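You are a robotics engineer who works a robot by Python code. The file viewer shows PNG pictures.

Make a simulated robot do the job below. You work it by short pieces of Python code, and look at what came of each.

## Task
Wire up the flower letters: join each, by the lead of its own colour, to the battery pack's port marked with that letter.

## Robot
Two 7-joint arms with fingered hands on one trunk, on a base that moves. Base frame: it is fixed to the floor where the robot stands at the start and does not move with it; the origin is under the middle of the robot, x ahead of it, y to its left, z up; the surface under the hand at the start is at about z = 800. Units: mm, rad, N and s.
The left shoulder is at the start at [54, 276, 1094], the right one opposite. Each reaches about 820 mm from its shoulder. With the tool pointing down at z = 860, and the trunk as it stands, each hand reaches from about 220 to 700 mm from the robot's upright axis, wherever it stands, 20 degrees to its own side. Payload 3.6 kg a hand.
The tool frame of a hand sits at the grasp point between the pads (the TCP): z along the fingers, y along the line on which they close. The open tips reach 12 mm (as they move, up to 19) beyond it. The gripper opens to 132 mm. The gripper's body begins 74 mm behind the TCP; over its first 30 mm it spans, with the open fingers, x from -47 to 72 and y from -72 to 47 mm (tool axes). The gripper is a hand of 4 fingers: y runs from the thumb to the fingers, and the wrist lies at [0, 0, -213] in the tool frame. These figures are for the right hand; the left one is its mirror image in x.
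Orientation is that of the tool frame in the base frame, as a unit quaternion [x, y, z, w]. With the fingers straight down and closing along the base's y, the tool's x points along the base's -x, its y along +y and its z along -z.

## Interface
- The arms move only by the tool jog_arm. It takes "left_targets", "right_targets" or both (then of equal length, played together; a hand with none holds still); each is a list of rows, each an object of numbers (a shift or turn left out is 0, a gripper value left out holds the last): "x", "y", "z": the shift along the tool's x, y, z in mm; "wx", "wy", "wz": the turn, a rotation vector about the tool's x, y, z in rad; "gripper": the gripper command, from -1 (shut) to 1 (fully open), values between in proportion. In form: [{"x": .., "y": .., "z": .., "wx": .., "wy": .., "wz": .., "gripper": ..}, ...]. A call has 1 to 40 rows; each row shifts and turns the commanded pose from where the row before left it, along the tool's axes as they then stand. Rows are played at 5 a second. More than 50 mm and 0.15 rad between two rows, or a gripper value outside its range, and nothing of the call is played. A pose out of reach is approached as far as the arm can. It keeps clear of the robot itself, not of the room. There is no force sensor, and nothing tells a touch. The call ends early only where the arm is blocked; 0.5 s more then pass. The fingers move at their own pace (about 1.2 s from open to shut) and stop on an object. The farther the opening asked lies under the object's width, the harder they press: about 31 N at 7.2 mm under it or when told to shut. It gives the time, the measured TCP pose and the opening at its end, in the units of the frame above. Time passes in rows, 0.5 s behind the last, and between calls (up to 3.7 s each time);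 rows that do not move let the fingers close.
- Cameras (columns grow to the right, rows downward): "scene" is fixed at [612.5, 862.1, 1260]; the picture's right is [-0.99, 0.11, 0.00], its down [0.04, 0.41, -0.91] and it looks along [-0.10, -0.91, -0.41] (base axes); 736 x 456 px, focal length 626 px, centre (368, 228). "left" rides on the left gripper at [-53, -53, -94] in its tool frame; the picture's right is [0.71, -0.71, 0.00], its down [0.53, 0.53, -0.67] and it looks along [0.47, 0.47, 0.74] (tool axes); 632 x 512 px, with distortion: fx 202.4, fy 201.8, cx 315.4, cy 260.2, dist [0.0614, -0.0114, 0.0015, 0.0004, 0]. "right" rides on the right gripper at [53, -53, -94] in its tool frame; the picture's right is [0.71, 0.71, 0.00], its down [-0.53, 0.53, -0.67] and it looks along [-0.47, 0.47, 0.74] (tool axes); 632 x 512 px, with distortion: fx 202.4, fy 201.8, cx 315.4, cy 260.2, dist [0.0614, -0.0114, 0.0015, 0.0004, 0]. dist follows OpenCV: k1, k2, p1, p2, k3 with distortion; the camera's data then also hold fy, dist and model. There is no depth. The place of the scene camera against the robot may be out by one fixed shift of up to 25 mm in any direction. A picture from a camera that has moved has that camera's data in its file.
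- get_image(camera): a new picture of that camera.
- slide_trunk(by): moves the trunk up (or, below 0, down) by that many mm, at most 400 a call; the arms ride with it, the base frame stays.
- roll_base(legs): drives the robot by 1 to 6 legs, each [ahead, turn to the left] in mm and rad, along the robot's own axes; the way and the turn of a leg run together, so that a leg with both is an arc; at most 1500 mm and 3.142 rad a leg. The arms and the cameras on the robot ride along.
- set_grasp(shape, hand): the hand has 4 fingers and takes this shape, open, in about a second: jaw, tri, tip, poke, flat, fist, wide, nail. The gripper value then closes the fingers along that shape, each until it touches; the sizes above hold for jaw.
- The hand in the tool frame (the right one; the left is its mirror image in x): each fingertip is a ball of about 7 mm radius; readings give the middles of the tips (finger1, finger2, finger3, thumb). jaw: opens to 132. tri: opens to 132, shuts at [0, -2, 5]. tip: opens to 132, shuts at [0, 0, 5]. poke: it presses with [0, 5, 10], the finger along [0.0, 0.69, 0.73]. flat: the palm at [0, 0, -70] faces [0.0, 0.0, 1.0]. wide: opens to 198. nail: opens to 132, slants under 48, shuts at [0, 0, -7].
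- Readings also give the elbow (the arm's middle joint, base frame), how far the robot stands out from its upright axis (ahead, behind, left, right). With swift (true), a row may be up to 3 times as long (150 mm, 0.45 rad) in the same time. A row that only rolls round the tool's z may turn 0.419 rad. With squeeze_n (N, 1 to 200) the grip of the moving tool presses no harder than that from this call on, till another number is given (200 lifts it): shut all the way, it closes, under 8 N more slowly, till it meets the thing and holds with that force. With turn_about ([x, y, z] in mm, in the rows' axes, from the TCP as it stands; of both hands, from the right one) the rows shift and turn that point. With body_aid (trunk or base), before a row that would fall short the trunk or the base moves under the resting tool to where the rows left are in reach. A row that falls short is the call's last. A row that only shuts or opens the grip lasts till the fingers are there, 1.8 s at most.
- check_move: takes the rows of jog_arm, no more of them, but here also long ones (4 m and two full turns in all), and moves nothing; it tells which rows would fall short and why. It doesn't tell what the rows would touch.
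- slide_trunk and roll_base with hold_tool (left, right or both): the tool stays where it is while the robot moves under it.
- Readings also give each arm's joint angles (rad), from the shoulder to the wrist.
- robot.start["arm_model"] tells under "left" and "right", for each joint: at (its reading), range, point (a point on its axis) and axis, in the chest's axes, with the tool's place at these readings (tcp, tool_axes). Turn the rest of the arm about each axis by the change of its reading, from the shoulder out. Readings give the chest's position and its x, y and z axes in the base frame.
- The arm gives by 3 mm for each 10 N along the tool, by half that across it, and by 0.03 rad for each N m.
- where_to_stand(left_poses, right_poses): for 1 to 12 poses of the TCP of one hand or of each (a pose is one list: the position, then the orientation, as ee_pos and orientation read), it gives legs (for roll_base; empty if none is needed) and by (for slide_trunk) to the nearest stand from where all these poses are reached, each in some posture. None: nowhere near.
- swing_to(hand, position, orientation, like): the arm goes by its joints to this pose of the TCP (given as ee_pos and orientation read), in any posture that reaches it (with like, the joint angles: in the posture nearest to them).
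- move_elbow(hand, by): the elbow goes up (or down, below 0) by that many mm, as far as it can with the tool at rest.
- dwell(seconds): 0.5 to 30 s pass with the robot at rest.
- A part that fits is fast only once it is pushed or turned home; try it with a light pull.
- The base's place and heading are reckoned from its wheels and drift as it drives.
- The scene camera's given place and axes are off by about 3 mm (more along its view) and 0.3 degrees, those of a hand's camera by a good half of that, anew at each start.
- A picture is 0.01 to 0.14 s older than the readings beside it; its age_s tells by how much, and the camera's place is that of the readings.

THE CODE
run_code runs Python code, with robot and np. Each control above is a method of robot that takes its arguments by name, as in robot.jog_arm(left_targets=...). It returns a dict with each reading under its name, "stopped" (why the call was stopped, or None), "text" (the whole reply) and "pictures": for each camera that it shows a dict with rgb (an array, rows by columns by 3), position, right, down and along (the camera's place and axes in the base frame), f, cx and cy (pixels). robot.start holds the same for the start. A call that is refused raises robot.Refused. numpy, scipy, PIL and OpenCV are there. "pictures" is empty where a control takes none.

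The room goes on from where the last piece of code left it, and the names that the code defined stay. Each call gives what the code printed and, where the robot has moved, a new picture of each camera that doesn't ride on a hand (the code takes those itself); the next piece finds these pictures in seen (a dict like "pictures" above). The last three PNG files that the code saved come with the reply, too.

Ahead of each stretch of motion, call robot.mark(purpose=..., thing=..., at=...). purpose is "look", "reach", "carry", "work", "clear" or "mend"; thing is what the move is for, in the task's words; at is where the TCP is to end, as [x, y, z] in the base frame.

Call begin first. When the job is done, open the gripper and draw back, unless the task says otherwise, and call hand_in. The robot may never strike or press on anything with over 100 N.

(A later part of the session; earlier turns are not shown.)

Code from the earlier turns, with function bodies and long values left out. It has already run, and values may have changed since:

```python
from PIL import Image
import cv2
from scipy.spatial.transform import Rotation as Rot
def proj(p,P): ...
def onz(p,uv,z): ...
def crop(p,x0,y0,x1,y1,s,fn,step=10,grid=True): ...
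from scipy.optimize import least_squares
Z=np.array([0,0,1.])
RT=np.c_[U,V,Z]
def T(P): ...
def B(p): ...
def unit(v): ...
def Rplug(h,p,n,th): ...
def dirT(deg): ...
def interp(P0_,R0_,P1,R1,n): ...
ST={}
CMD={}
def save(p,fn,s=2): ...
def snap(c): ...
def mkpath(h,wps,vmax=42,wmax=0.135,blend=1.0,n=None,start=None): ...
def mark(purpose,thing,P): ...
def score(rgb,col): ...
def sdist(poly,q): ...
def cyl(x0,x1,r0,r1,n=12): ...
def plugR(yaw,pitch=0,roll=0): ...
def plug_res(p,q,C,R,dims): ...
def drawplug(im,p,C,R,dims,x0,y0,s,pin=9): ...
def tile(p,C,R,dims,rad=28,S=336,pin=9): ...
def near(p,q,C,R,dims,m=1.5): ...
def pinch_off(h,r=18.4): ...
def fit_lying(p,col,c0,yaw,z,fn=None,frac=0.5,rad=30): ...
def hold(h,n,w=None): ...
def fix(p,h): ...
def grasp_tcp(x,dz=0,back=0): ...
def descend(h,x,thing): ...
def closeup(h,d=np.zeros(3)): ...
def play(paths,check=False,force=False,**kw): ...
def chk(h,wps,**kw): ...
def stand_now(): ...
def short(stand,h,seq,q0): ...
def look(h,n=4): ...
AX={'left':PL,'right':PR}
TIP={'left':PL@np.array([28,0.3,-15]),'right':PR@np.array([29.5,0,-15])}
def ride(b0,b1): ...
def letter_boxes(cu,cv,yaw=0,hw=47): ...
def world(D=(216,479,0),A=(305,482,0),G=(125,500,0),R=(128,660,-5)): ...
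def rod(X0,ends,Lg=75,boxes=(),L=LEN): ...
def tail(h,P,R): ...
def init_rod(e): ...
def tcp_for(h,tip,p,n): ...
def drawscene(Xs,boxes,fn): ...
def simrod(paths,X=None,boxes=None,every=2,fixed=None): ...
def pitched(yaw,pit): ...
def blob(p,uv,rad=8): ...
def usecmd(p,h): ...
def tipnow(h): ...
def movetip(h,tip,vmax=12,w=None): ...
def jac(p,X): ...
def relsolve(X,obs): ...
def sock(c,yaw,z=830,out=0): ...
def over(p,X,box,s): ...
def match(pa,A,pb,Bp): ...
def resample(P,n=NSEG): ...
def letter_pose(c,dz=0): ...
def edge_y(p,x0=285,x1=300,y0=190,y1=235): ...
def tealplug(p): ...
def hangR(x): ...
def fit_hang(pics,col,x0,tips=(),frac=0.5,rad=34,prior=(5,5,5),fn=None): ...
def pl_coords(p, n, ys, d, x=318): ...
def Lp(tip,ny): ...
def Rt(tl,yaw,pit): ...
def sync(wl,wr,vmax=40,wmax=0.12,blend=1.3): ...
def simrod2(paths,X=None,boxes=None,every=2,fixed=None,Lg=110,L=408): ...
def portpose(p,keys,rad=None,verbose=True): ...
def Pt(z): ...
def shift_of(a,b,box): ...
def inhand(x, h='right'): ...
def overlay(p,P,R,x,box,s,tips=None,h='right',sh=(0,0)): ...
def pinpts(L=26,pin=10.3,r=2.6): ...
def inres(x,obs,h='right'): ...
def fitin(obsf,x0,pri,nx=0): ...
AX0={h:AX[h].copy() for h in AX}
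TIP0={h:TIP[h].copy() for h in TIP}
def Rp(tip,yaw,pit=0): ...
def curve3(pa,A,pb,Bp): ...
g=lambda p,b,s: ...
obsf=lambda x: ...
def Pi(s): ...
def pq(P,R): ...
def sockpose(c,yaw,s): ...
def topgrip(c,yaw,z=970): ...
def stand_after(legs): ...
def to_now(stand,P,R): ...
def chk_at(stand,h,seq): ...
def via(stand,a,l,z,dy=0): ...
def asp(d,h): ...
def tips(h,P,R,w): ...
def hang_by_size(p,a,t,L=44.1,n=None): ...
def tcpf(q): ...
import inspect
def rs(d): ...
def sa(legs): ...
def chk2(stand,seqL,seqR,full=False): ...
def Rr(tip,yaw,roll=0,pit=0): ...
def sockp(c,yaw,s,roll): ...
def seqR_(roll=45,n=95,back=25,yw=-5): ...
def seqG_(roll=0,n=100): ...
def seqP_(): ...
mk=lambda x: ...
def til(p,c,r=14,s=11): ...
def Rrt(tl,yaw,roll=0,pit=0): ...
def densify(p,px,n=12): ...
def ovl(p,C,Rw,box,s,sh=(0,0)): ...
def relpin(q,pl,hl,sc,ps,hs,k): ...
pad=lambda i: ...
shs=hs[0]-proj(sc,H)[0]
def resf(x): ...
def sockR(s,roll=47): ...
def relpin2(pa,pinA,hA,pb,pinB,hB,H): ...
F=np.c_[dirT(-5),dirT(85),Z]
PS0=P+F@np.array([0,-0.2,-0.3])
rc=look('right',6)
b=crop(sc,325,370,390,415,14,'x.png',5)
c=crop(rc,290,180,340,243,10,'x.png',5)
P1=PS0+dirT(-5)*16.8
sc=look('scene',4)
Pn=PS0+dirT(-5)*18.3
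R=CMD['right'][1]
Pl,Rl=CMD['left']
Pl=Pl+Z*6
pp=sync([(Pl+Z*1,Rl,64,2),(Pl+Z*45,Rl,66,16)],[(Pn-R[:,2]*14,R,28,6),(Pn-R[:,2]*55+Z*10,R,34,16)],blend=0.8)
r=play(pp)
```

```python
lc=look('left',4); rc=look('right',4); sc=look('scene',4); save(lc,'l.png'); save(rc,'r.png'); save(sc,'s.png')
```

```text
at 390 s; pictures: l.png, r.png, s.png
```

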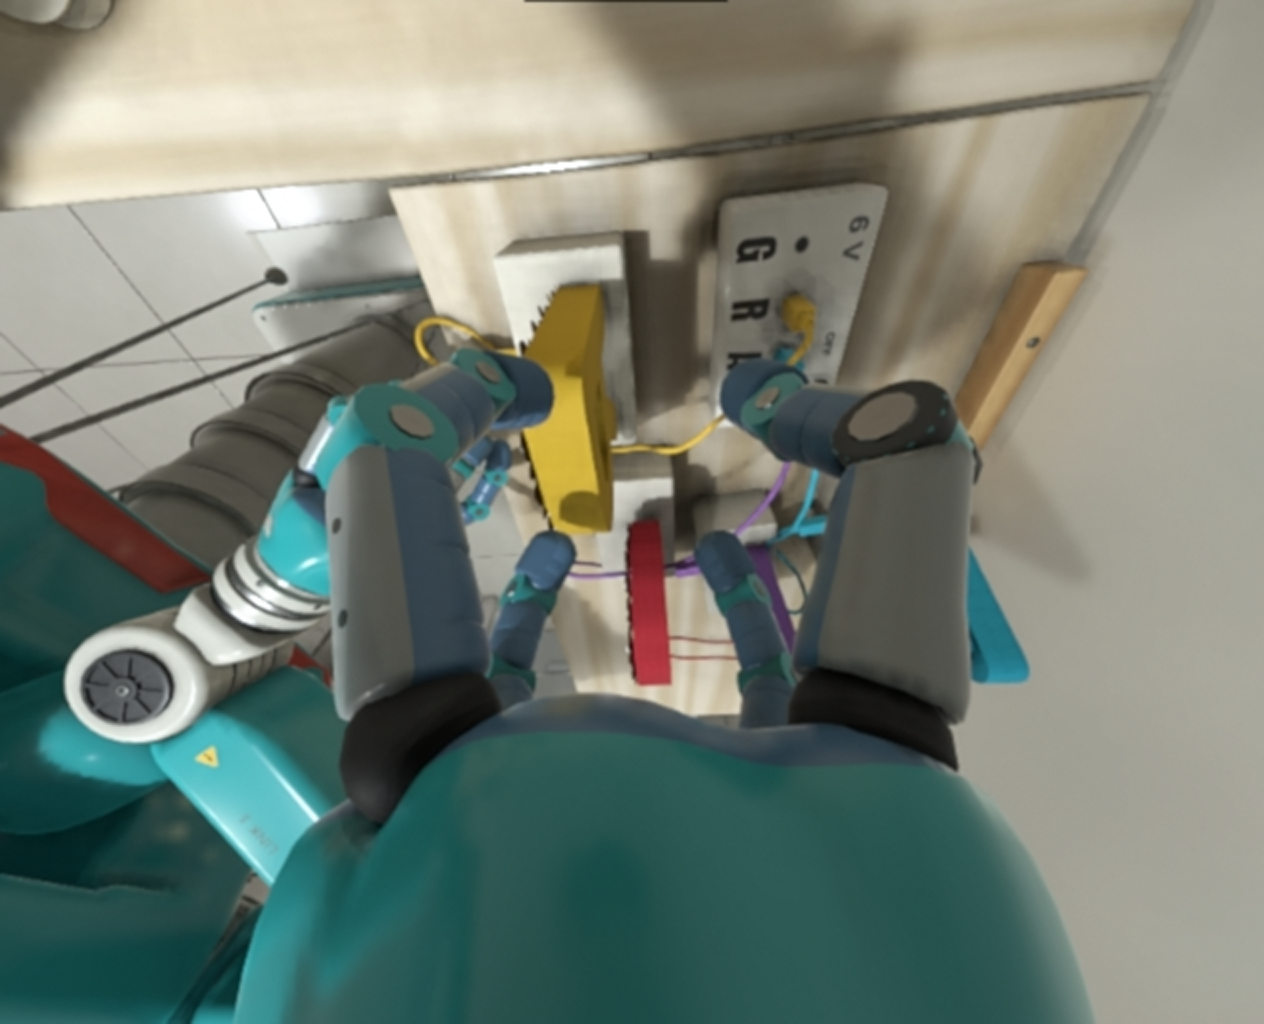

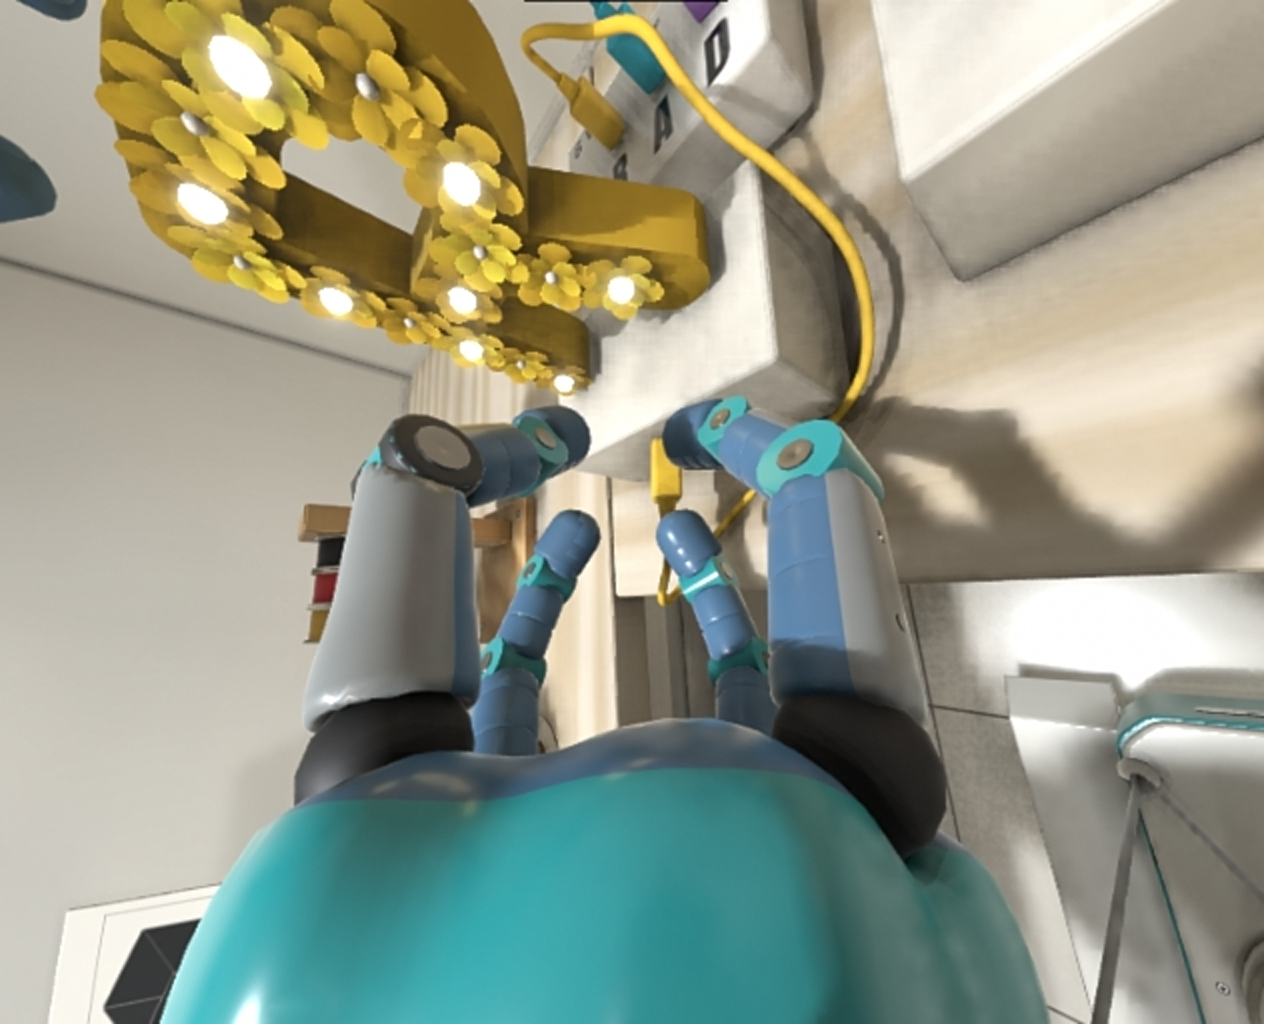

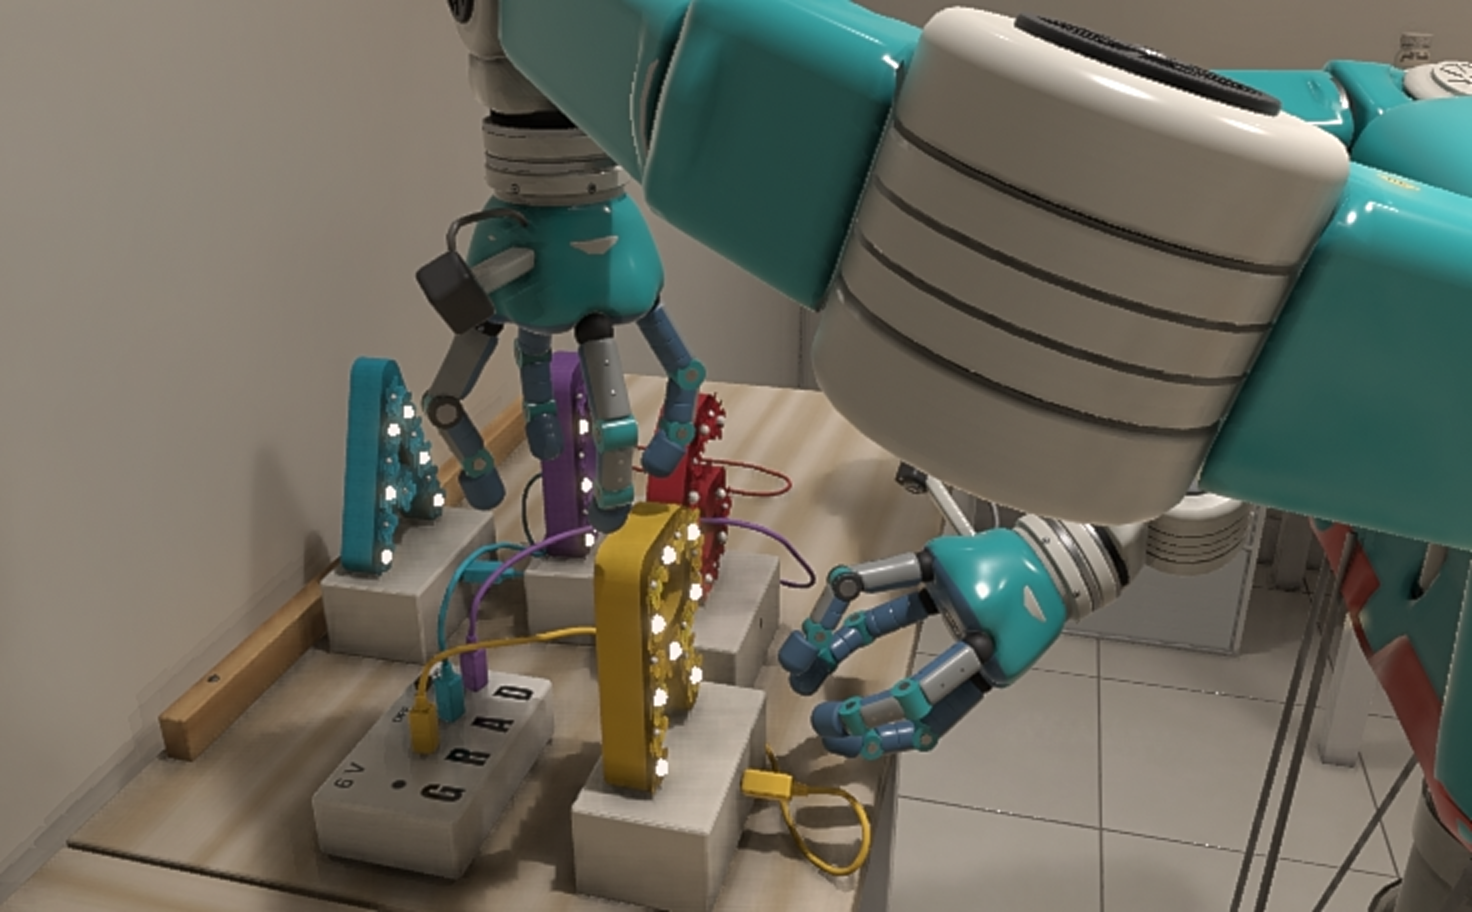

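```python
im=crop(sc,275,235,400,456,5,'x.png',10)
def plinth(c,z):
    an=np.radians(c[2]); k=np.array([[1,1],[-1,1],[-1,-1],[1,-1]])*[34,60]@np.array([[np.cos(an),np.sin(an)],[-np.sin(an),np.cos(an)]])+c[:2]
    return [B([*q,z]) for q in k]
ob=np.array([(286,408.5),(352.5,418),(382.7,345.5)])
print([T(onz(sc,o-shs,854)).round(1) for o in ob]); print([T(onz(sc,np.array(o)-shs,854)).round(1) for o in [(251.8,400),(316,417),(360,347)]])
lcu=usecmd(lc,'left'); print([T(onz(lcu,o,854)).round(1) for o in [(311,122),(248,128),(317,221)]])
s=least_squares(lambda c:(proj(sc,plinth(c,854)[:3])+shs-ob).ravel(),[97,660,0]); print(s.x,s.fun.round(1))
s0=least_squares(lambda c:(proj(sc,plinth(c,854)[:3])+shs-np.array([(251.8,400),(316,417),(360,347)])).ravel(),[128,660,0]); print(s0.x,s0.fun.round(1))
for z in (800,854): cv2.polylines(im,[((proj(sc,plinth(s.x,z))+shs-[275,235]+.5)*5).astype(np.int32)],True,(255,0,0),1)
Image.fromarray(im).save('b.png')
```

```text
[array([131.8, 717.1, 854. ]), array([ 67.3, 713.9, 854. ]), array([ 67.3, 594.3, 854. ])]
[array([168.1, 714. , 854. ]), array([100.5, 721.1, 854. ]), array([ 90.6, 603.2, 854. ])]
[array([134.7, 707.1, 854. ]), array([ 67.4, 707.1, 854. ]), array([131.6, 588.8, 854. ])]
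[100.54 655.33   0.88] [-1.3 -1.3  1.5  0.9 -0.3  0.2]
[129.26 658.33  -4.9 ] [-0.7  0.7  0.  -0.2  0.7 -0.9]
at 390 s; pictures: x.png, b.png
```

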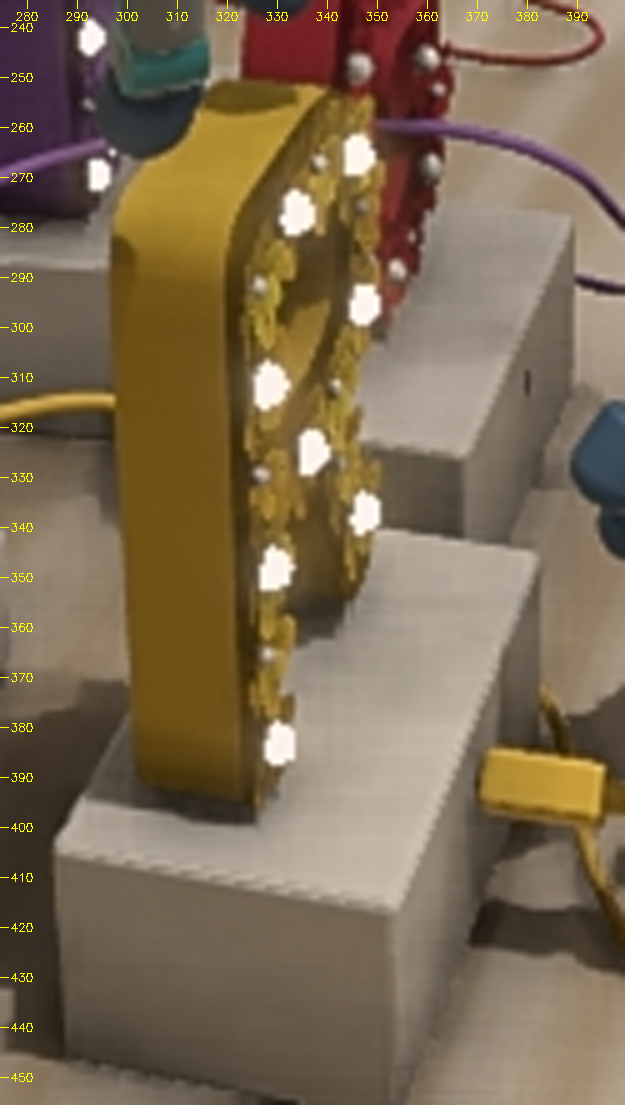

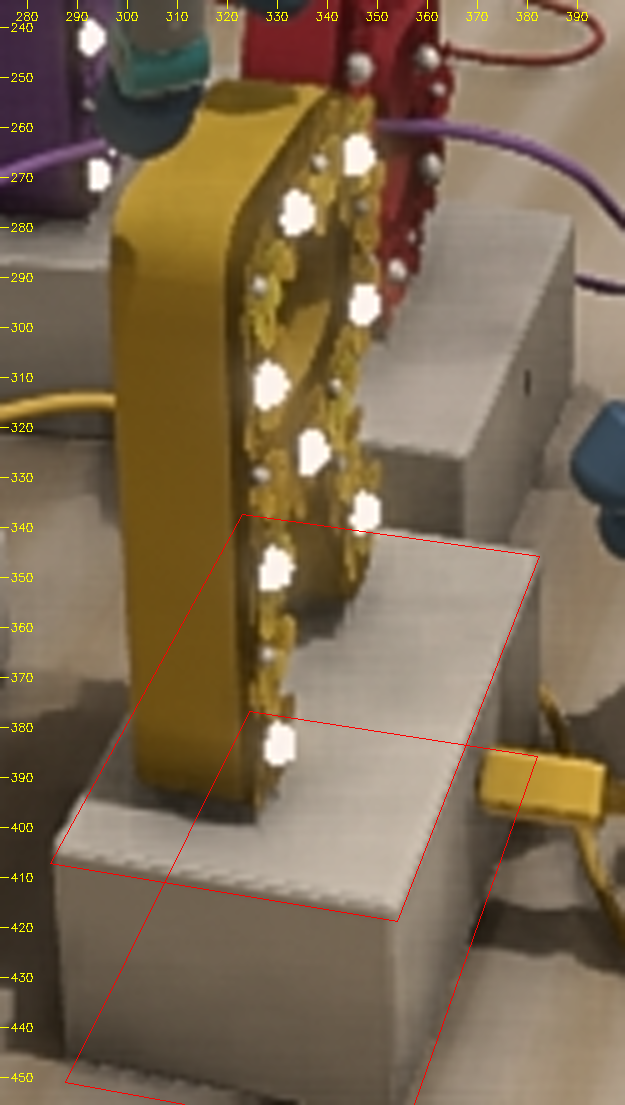

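```python
R_=(100.5,652); WB=world(D=(220,440,8),A=(336,485,0),R=(100.5,652,1))
AX['right']=AX0['right']@Rot.from_euler('y',-8,degrees=True).as_matrix(); TIP['right']=AX['right']@np.array([31.5,0,-16.]); AX['left']=AX0['left'].copy(); TIP['left']=TIP0['left'].copy()
xr=[339,206,-16]; Rg=Rplug('right',dirT(-16),Z,np.radians(41)); Pp=grasp_tcp(xr,36,10)
P,R=CMD['right']; Ri=interp(P,R,Pp,Rg,10)
wr=[(B([15,540,965]),Ri[2][1],35),(B([90,330,1000]),Ri[7][1],35),(B([270,228,925]),Rg,35),(Pp,Rg,35,20)]
play({'right':mkpath('right',wr)},check=True)
st=stand_now(); home=CMD['left']
for hp in ([110,370,1470],[130,330,1470],[90,400,1470],[110,370,1420]):
  for yw in (-10,-30):
    top=Rr(np.array(hp)+[30,0,20],yw,0,-42); a=np.array(hp)+[-25,10,-460]
    L=[home,home,home,home,Lp(a+[0,70,45],95),Lp(a,95),Lp([150,600,1045],100)]
    Rq=[wr[1][:2],(Pp-Z*40,Rg),Rr([280,215,1100],-20,0,-25),Rr([250,230,1330],yw,0,-42),top,top,Rrt([25,350,1080],-35,10,0)]
    print(hp,yw,chk2(st,L,Rq))
```

```text
20 rows: every row is in reach
right fingertips at the last pose, as now bent (base frame): [[627.0, -180.0, 868.0], [610.0, -167.0, 843.0], [629.0, -140.0, 844.0], [647.0, -153.0, 869.0]]
[110, 370, 1470] -10 ok
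[110, 370, 1470] -30 ok
[130, 330, 1470] -10 ok
[130, 330, 1470] -30 ok
[90, 400, 1470] -10 ok
[90, 400, 1470] -30 ok
[110, 370, 1420] -10 ok
[110, 370, 1420] -30 ok
at 390 s; pictures: scene
```

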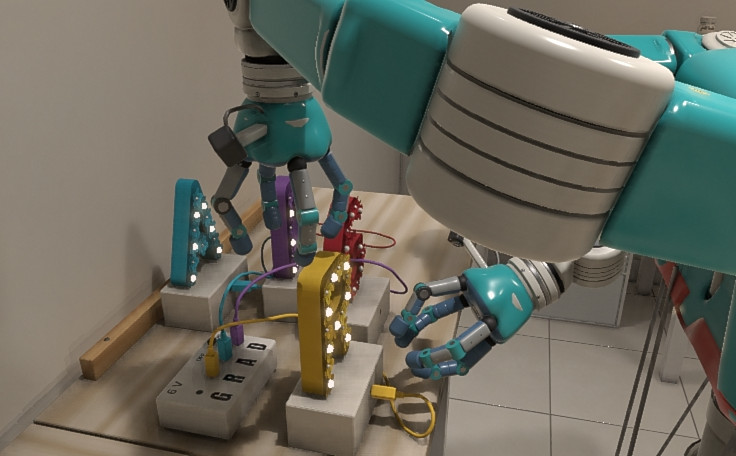

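```python
mark('reach','red lead plug',Pp)
r=play({'right':mkpath('right',wr,vmax=40,blend=1.3)})
```

```text
right tcp [321.7  209.15 860.  ] err [ 0.   -1.81  0.7 ] rot [-1. -0.  3.] gap 33.0 q [ 1.67  0.82 -1.88  1.42  0.85 -0.93 -2.21] el [ -24.   81. 1133.]
at 395 s; pictures: scene
```

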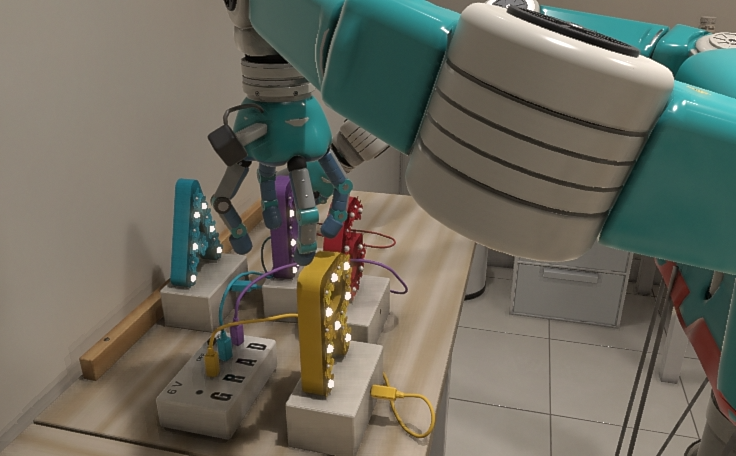

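```python
rc=look('right',8); save(rc,'r.png'); print(T(rc['tcp'][0]),T(CMD['right'][0]))
xr2=fit_lying([usecmd(rc,'right')],'red',xr,fn='b.png') if 'pics' in inspect.getsource(fit_lying).split('\n')[0] else None
```

```text
[321.97 209.17 860.08] [321.7  210.96 859.3 ]
at 395 s; pictures: r.png
```

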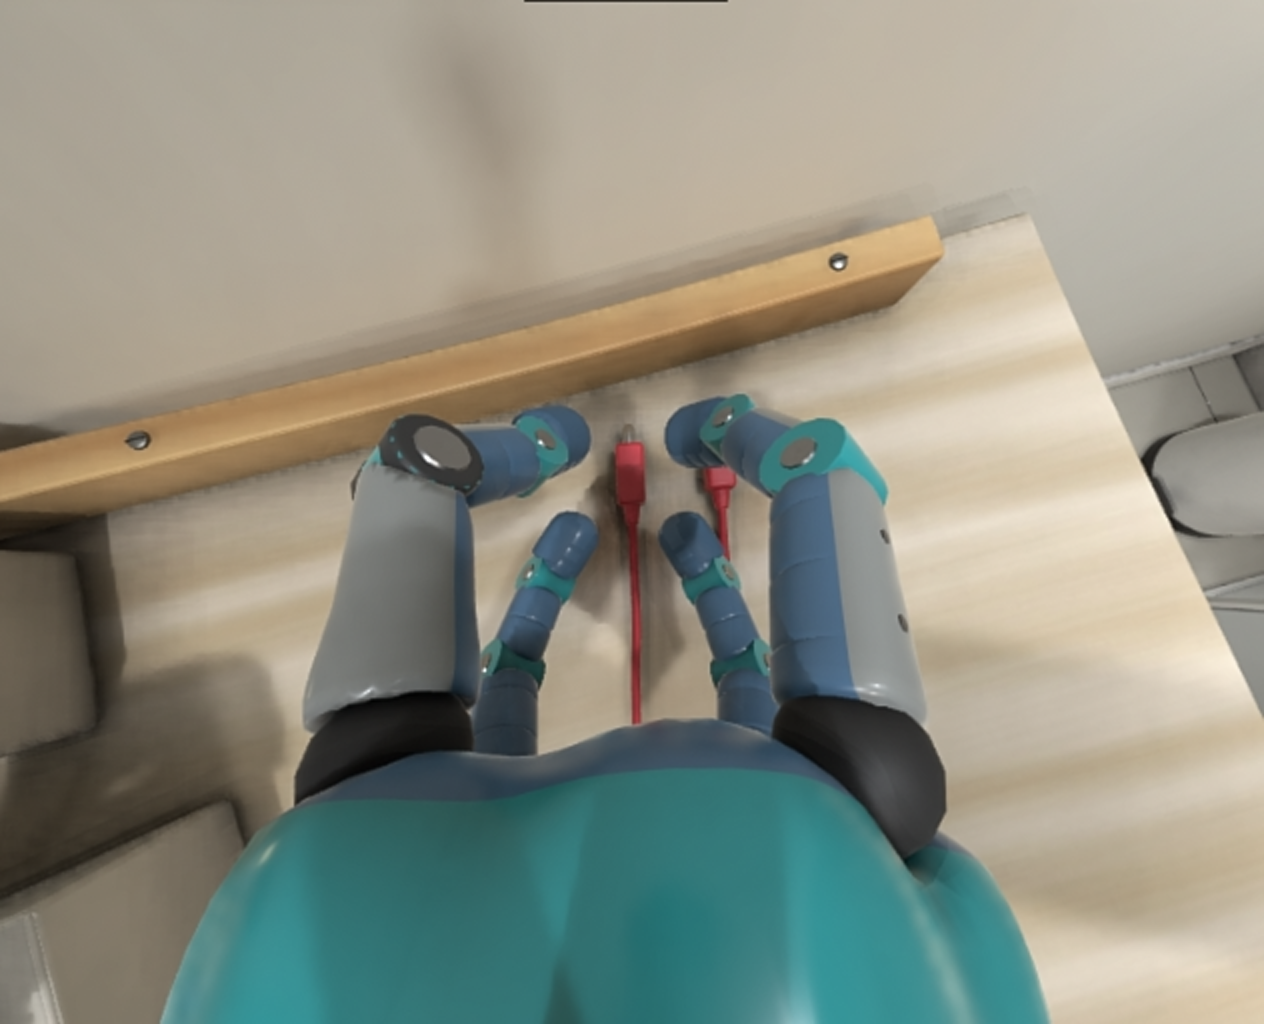

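```python
rcu=usecmd(rc,'right'); c0=T(onz(rcu,(315,236),806)); print(c0)
for z in (805,806,807.5): print(z,fit_lying(rcu,'red',c0,-14,z,fn='b.png' if z==806 else None))
print(fit_lying(rc,'red',c0,-14,806))
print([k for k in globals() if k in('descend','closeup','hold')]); print(ST['r']['right_fingertips'])
```

```text
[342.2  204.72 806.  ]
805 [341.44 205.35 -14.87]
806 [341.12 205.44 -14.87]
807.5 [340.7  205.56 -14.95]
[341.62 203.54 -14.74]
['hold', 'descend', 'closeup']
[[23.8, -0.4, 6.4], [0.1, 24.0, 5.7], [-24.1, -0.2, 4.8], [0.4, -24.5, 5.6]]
at 395 s; pictures: b.png
```

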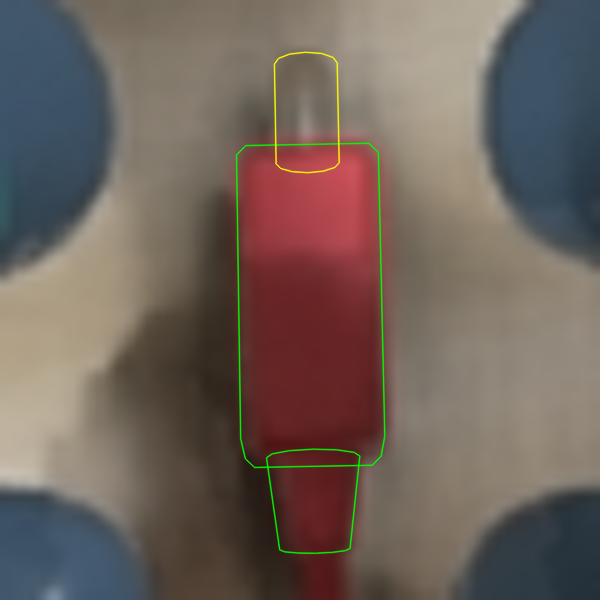

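```python
xr=[341.3,205.1,-14.9]; Rg=Rplug('right',dirT(xr[2]),Z,np.radians(41)); G0=B([xr[0],xr[1],0])-dirT(xr[2])*3.5
path=mkpath('right',[(G0+Z*838-dirT(xr[2])*1,Rg,35,12),(G0+Z*829,Rg,35,6)],blend=0.7)
path+=[(G0+Z*(z-0.4),Rg,w) for z,w in [(826.5,35),(824,35),(823,34),(821.8,30),(820.7,26),(820,22),(819.5,18),(819.2,14),(819,10),(819.2,6)]]
mark('reach','red lead plug',G0+Z*819)
r=play({'right':path}); print(r['right_fingertips'])
```

```text
right tcp [338.51 204.87 818.9 ] err [ 0.59 -1.13  0.1 ] rot [ 0.  4. -6.] gap 22.8 q [ 1.59  0.75 -1.89  1.28  0.81 -0.84 -2.22] el [ -19.   92. 1102.]
[[-12.0, -0.1, -14.1], [-0.6, 15.1, 2.6], [-12.4, 0.1, 1.0], [-0.1, -3.8, -3.5]]
at 418 s; pictures: scene
```

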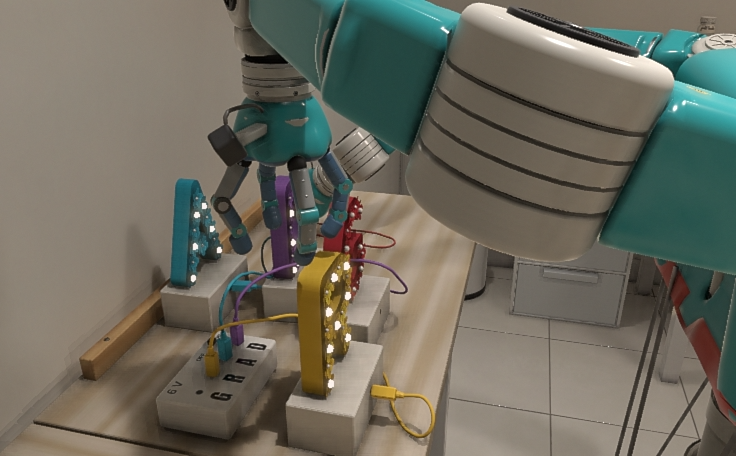

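```python
rc=look('right',6); crop(rc,265,185,365,295,9,'b.png'); print(T(rc['tcp'][0]),T(CMD['right'][0]))
```

```text
[338.73 204.6  819.65] [337.92 206.   818.8 ]
at 420 s; pictures: b.png
```

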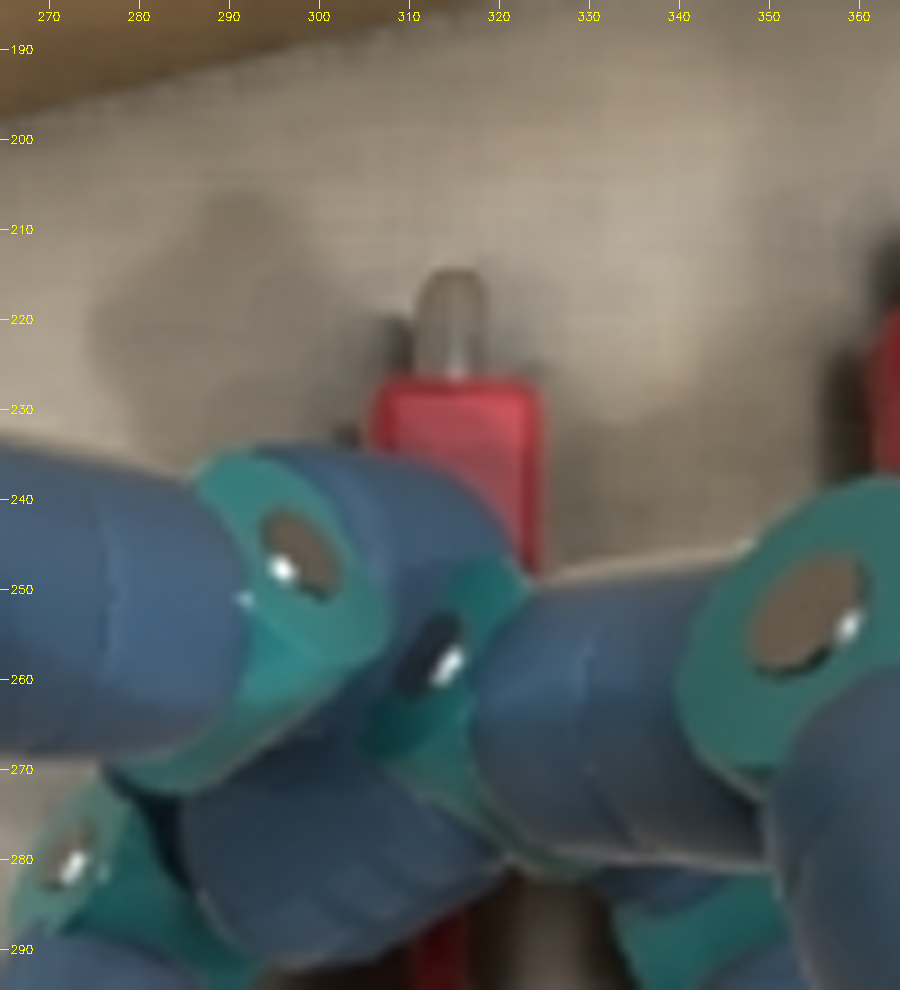

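```python
P,R=CMD['right']
w1=Rr([335,208,880],-15,0,-5)
mark('carry','red lead',w1[0])
r=play({'right':mkpath('right',[(P+Z*20,R,None,7),(*w1,None,18)],blend=0.8)}); print(r['right_fingertips'])
rc=look('right',3); crop(rc,265,185,365,295,9,'b.png')
```

```text
right tcp [303.74 213.62 891.9 ] err [ 0.4  -2.86 -1.29] rot [-2.  2. -2.] gap 22.8 q [ 1.74  0.89 -1.89  1.59  0.73 -1.02 -2.09] el [ -35.   65. 1153.]
[[-12.0, -0.1, -14.1], [-0.6, 15.1, 2.6], [-12.4, 0.1, 1.0], [-0.1, -3.8, -3.5]]
at 423 s; pictures: scene, b.png
```

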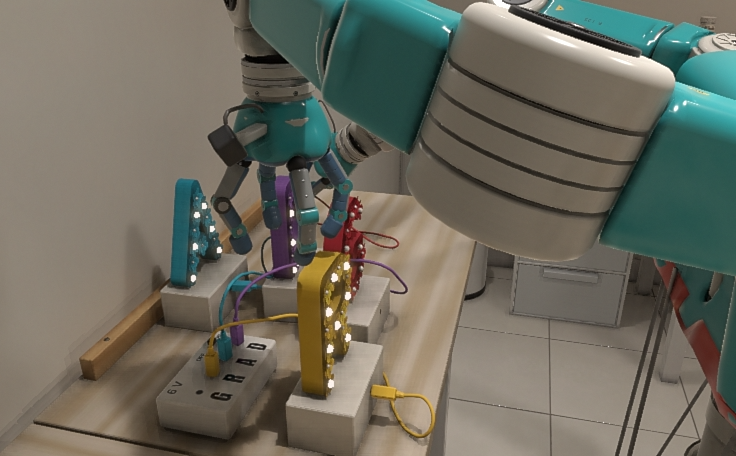

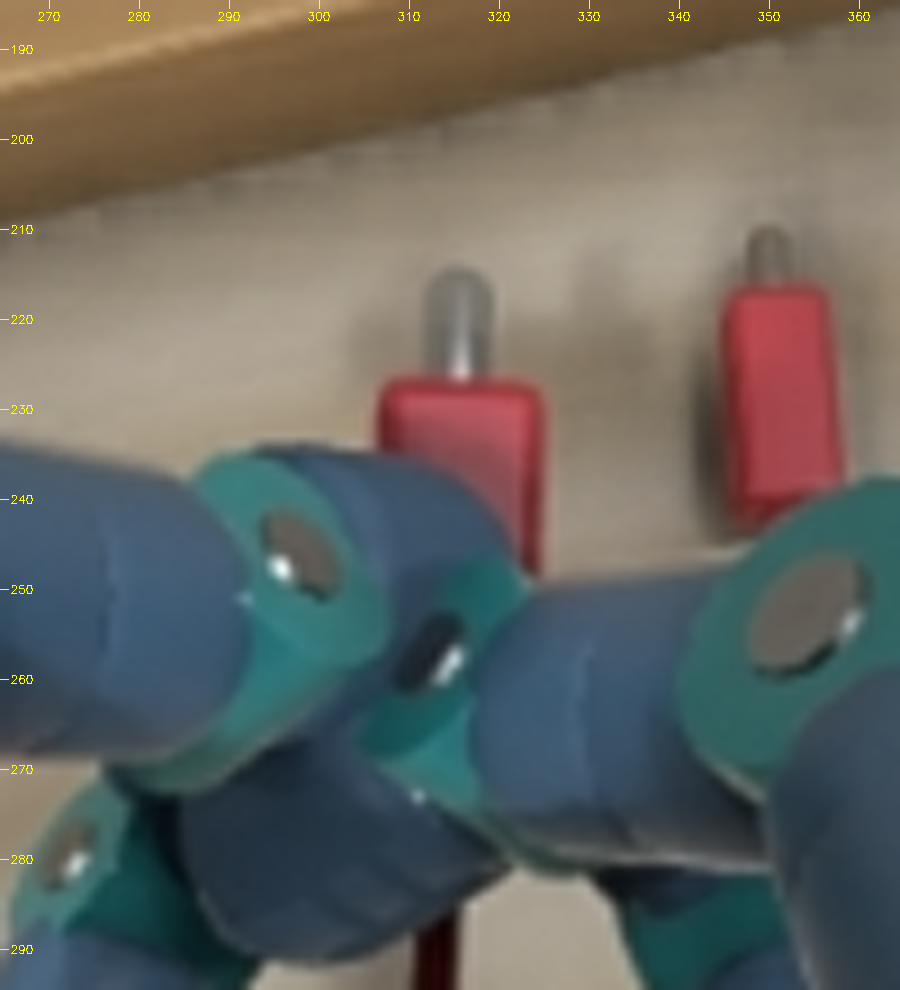

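```python
TIP['right']=AX['right']@np.array([27.5,0,-14.])
Pl,Rl=CMD['left']; Lv=Lp([88,470,1040],95); Li=interp(Pl,Rl,*Lv,10)
wr=[Rr([300,205,1030],-18,0,-22),Rr([280,200,1230],-20,0,-38),Rr([230,235,1420],-20,0,-45),Rr([140,355,1495],-20,0,-45)]
wl=[(Pl+Z*25,Rl,60),(B([125,620,1075]),Li[3][1],52),(B([105,550,1080]),Li[7][1],46),(*Lv,44)]
pp=sync(wl,wr,vmax=30,wmax=0.11,blend=1.8); print(len(pp['left']))
mark('carry','red lead (hang its free plug for the left hand)',wr[-1][0])
r=play(pp); print(r['right_fingertips'])
```

```text
27
left tcp [  88.92  487.77 1070.3 ] err [1.93 2.8  0.7 ] rot [ 2. -5. -3.] gap 43.9 q [ 1.75  0.79 -1.09  1.6  -1.16  1.27  2.06] el [ -55.  850. 1170.]
right tcp [ 112.78  365.9  1487.2 ] err [0.36 0.86 1.75] rot [-3.  2. -0.] gap 22.7 q [ 2.69  0.73 -1.6   1.38  0.97 -1.63 -2.6 ] el [-174.  178. 1383.]
[[-11.6, 1.4, -15.6], [-0.6, 15.1, 2.6], [-11.2, 0.3, 1.4], [-0.1, -3.8, -3.5]]
at 430 s; pictures: scene
```

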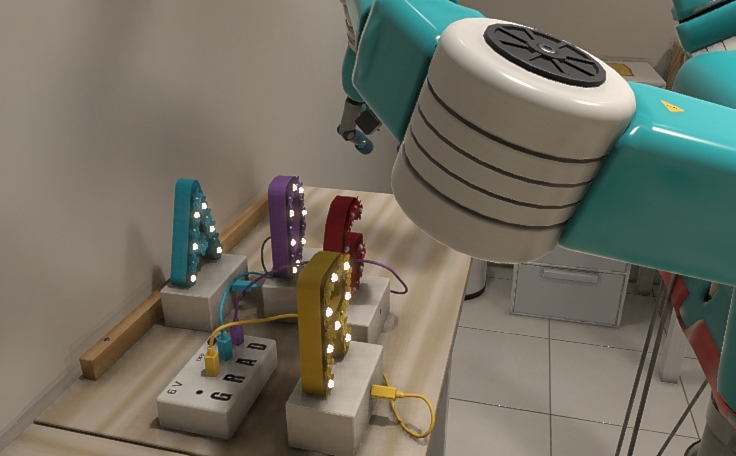

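```python
lc=look('left',6); rc=look('right',3); sc=look('scene',4); save(lc,'l.png'); save(rc,'r.png'); save(sc,'s.png'); print(lc['n'])
```

```text
2
at 434 s; pictures: l.png, r.png, s.png
```

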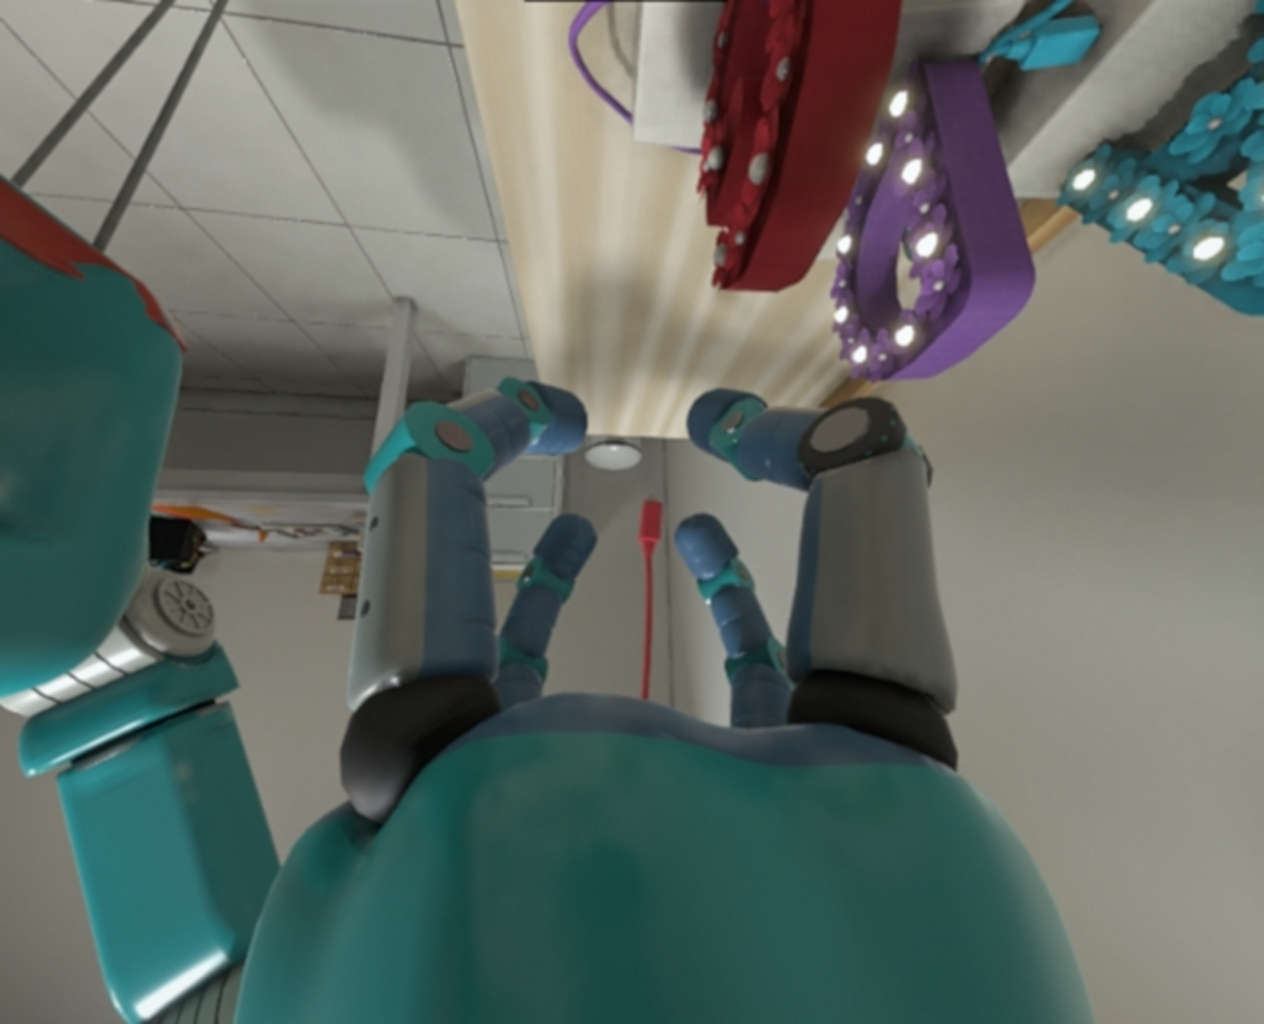

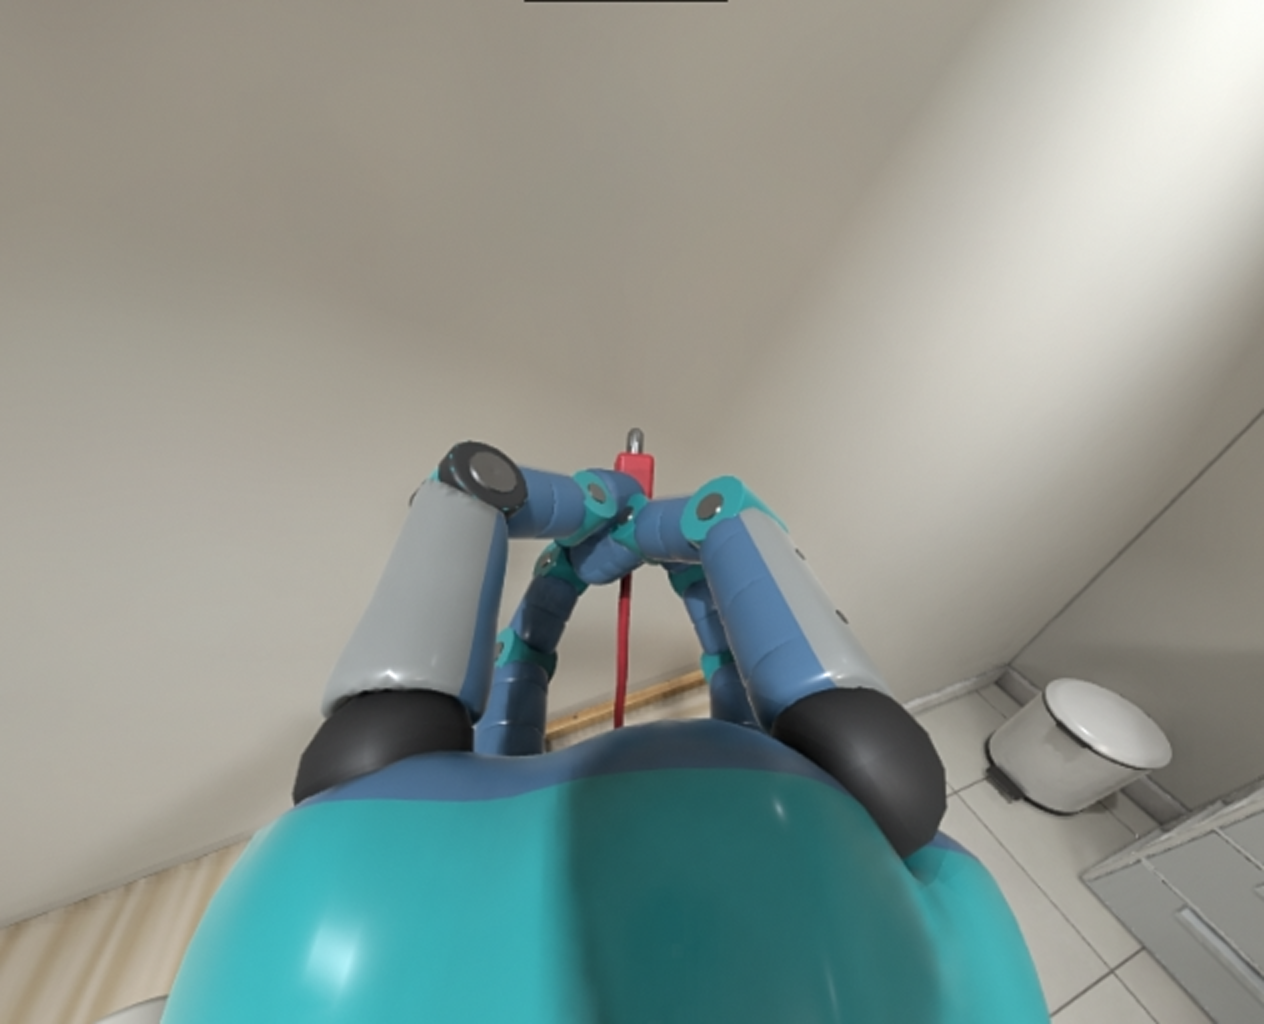

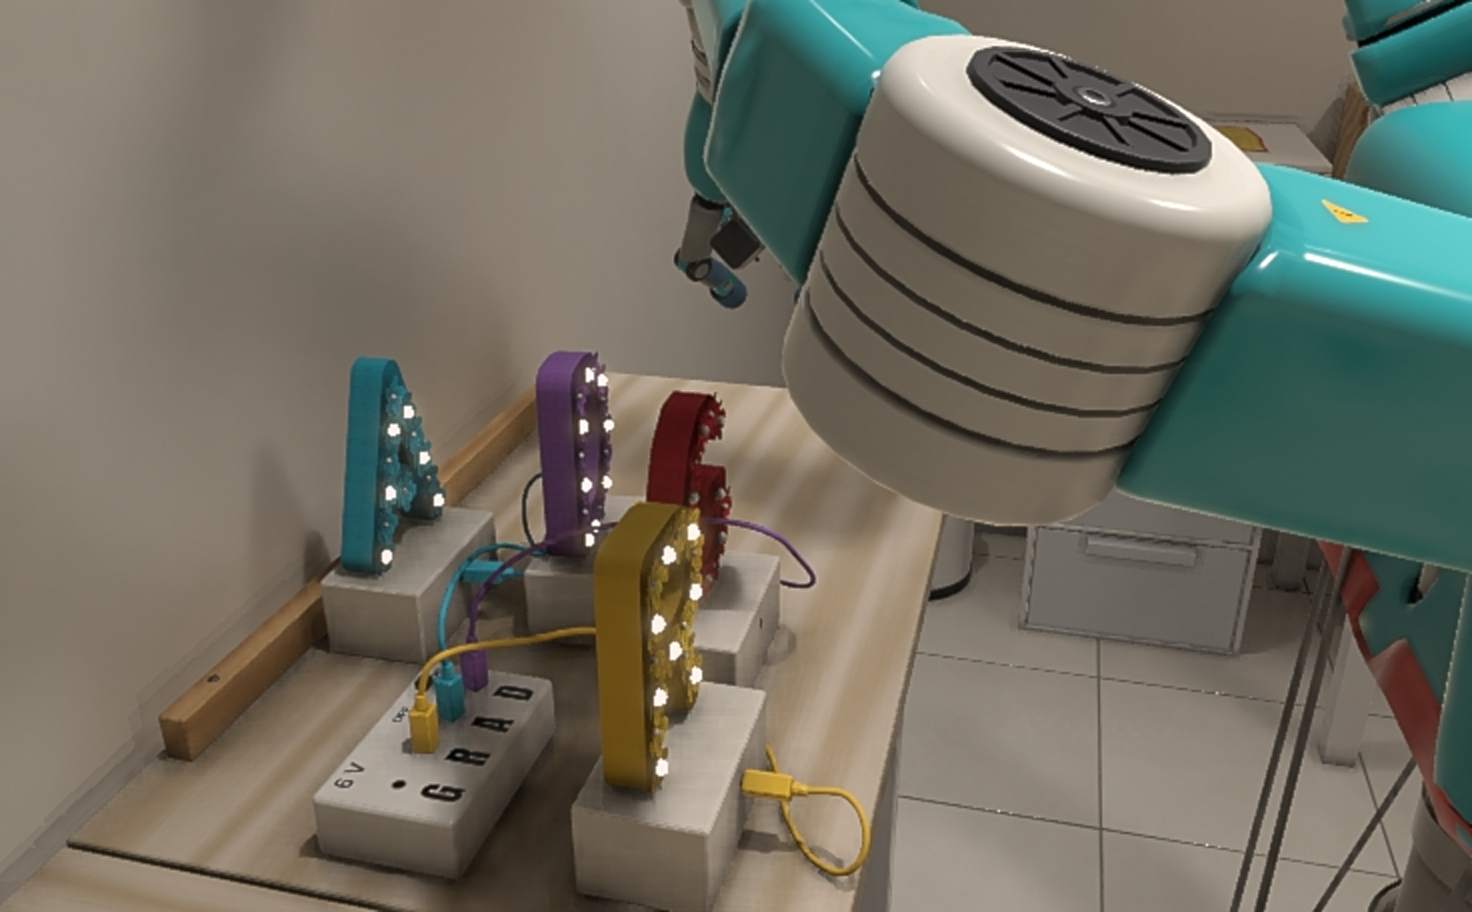

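```python
def redc(p):
    s=score(p['rgb'][225:300,290:350].astype(np.float32),'red'); m=s>(s.max()+np.median(s))/2; m[48:]=0; yy,xx=np.nonzero(m); return xx.mean()+290,yy.min()+225,m.sum()
print([np.round(redc(snap('left')),1) for _ in range(8)])
lc=look('left',8); print(lc['n']); crop(lc,305,235,345,290,16,'b.png',5)
```

```text
[array([314.7, 247. , 226. ]), array([314.6, 247. , 226. ]), array([314.6, 247. , 220. ]), array([314.7, 247. , 227. ]), array([314.6, 247. , 225. ]), array([314.7, 247. , 226. ]), array([314.7, 247. , 223. ]), array([314.7, 247. , 223. ])]
8
at 438 s; pictures: b.png
```

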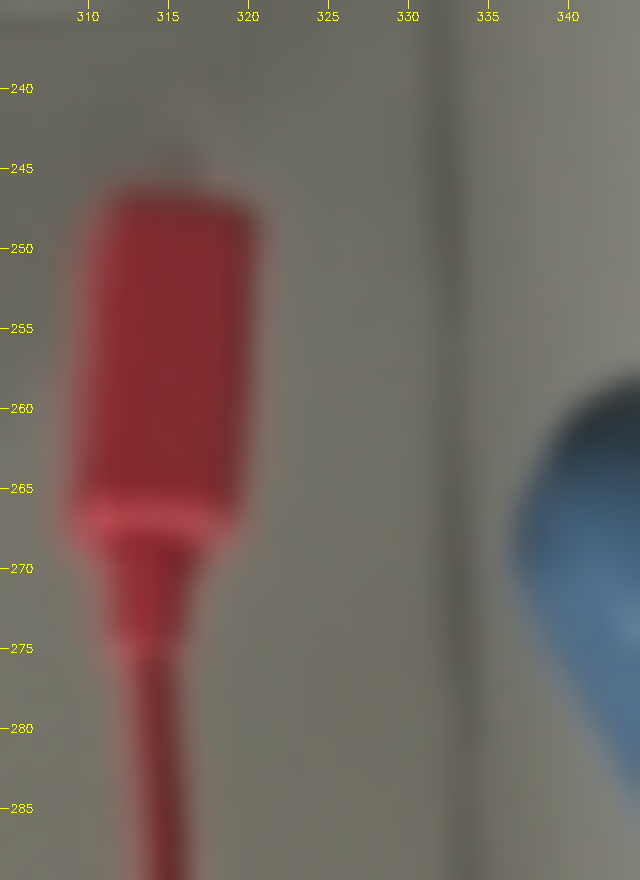

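```python
lcu=usecmd(lc,'left'); a,t=hang_by_size(lcu,(316,240.3),(313.5,275.7)); print(a,t); print(hang_by_size(lcu,(315.5,247.2),(313.5,275.7),L=33.8))
print(tail('right',*CMD['right']))
lcA=lcu
d=unit(a-t); p=unit(RT@np.array([d[0],0,d[2]]))
Pg,Rg=tcp_for('left',a+np.array([-2,28,6]),p,dirT(95)); print(T(Pg))
mark('reach','free plug of the red lead',Pg)
r=play({'left':mkpath('left',[(Pg,Rg,44)],vmax=22)})
```

```text
[  95.98  367.89 1020.02] [  93.15  367.89 1064.03]
(array([  94.6 ,  376.83, 1032.01]), array([  92.45,  376.83, 1065.74]))
(array([ 111.43,  365.4 , 1464.59]), array([-0.66,  0.24, -0.71]))
[  91.08  410.86 1055.49]
left tcp [  91.45  411.46 1055.7 ] err [0.37 0.6  0.21] rot [ 9.  3. -3.] gap 43.9 q [ 1.81  0.6  -1.15  1.5  -1.27  1.19  2.14] el [ -38.  787. 1175.]
at 440 s; pictures: scene
```

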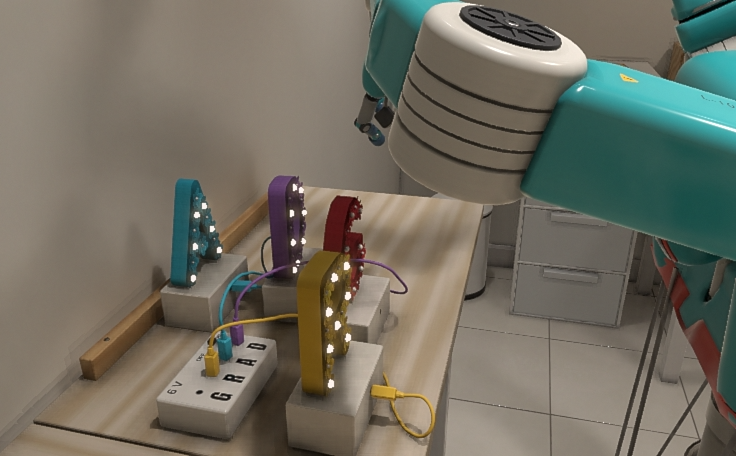

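```python
lc=look('left',8); print(lc['n'],T(lc['tcp'][0]),T(CMD['left'][0])); crop(lc,280,195,355,290,11,'b.png',5)
```

```text
8 [  91.09  409.11 1054.72] [  91.08  410.86 1055.49]
at 441 s; pictures: b.png
```

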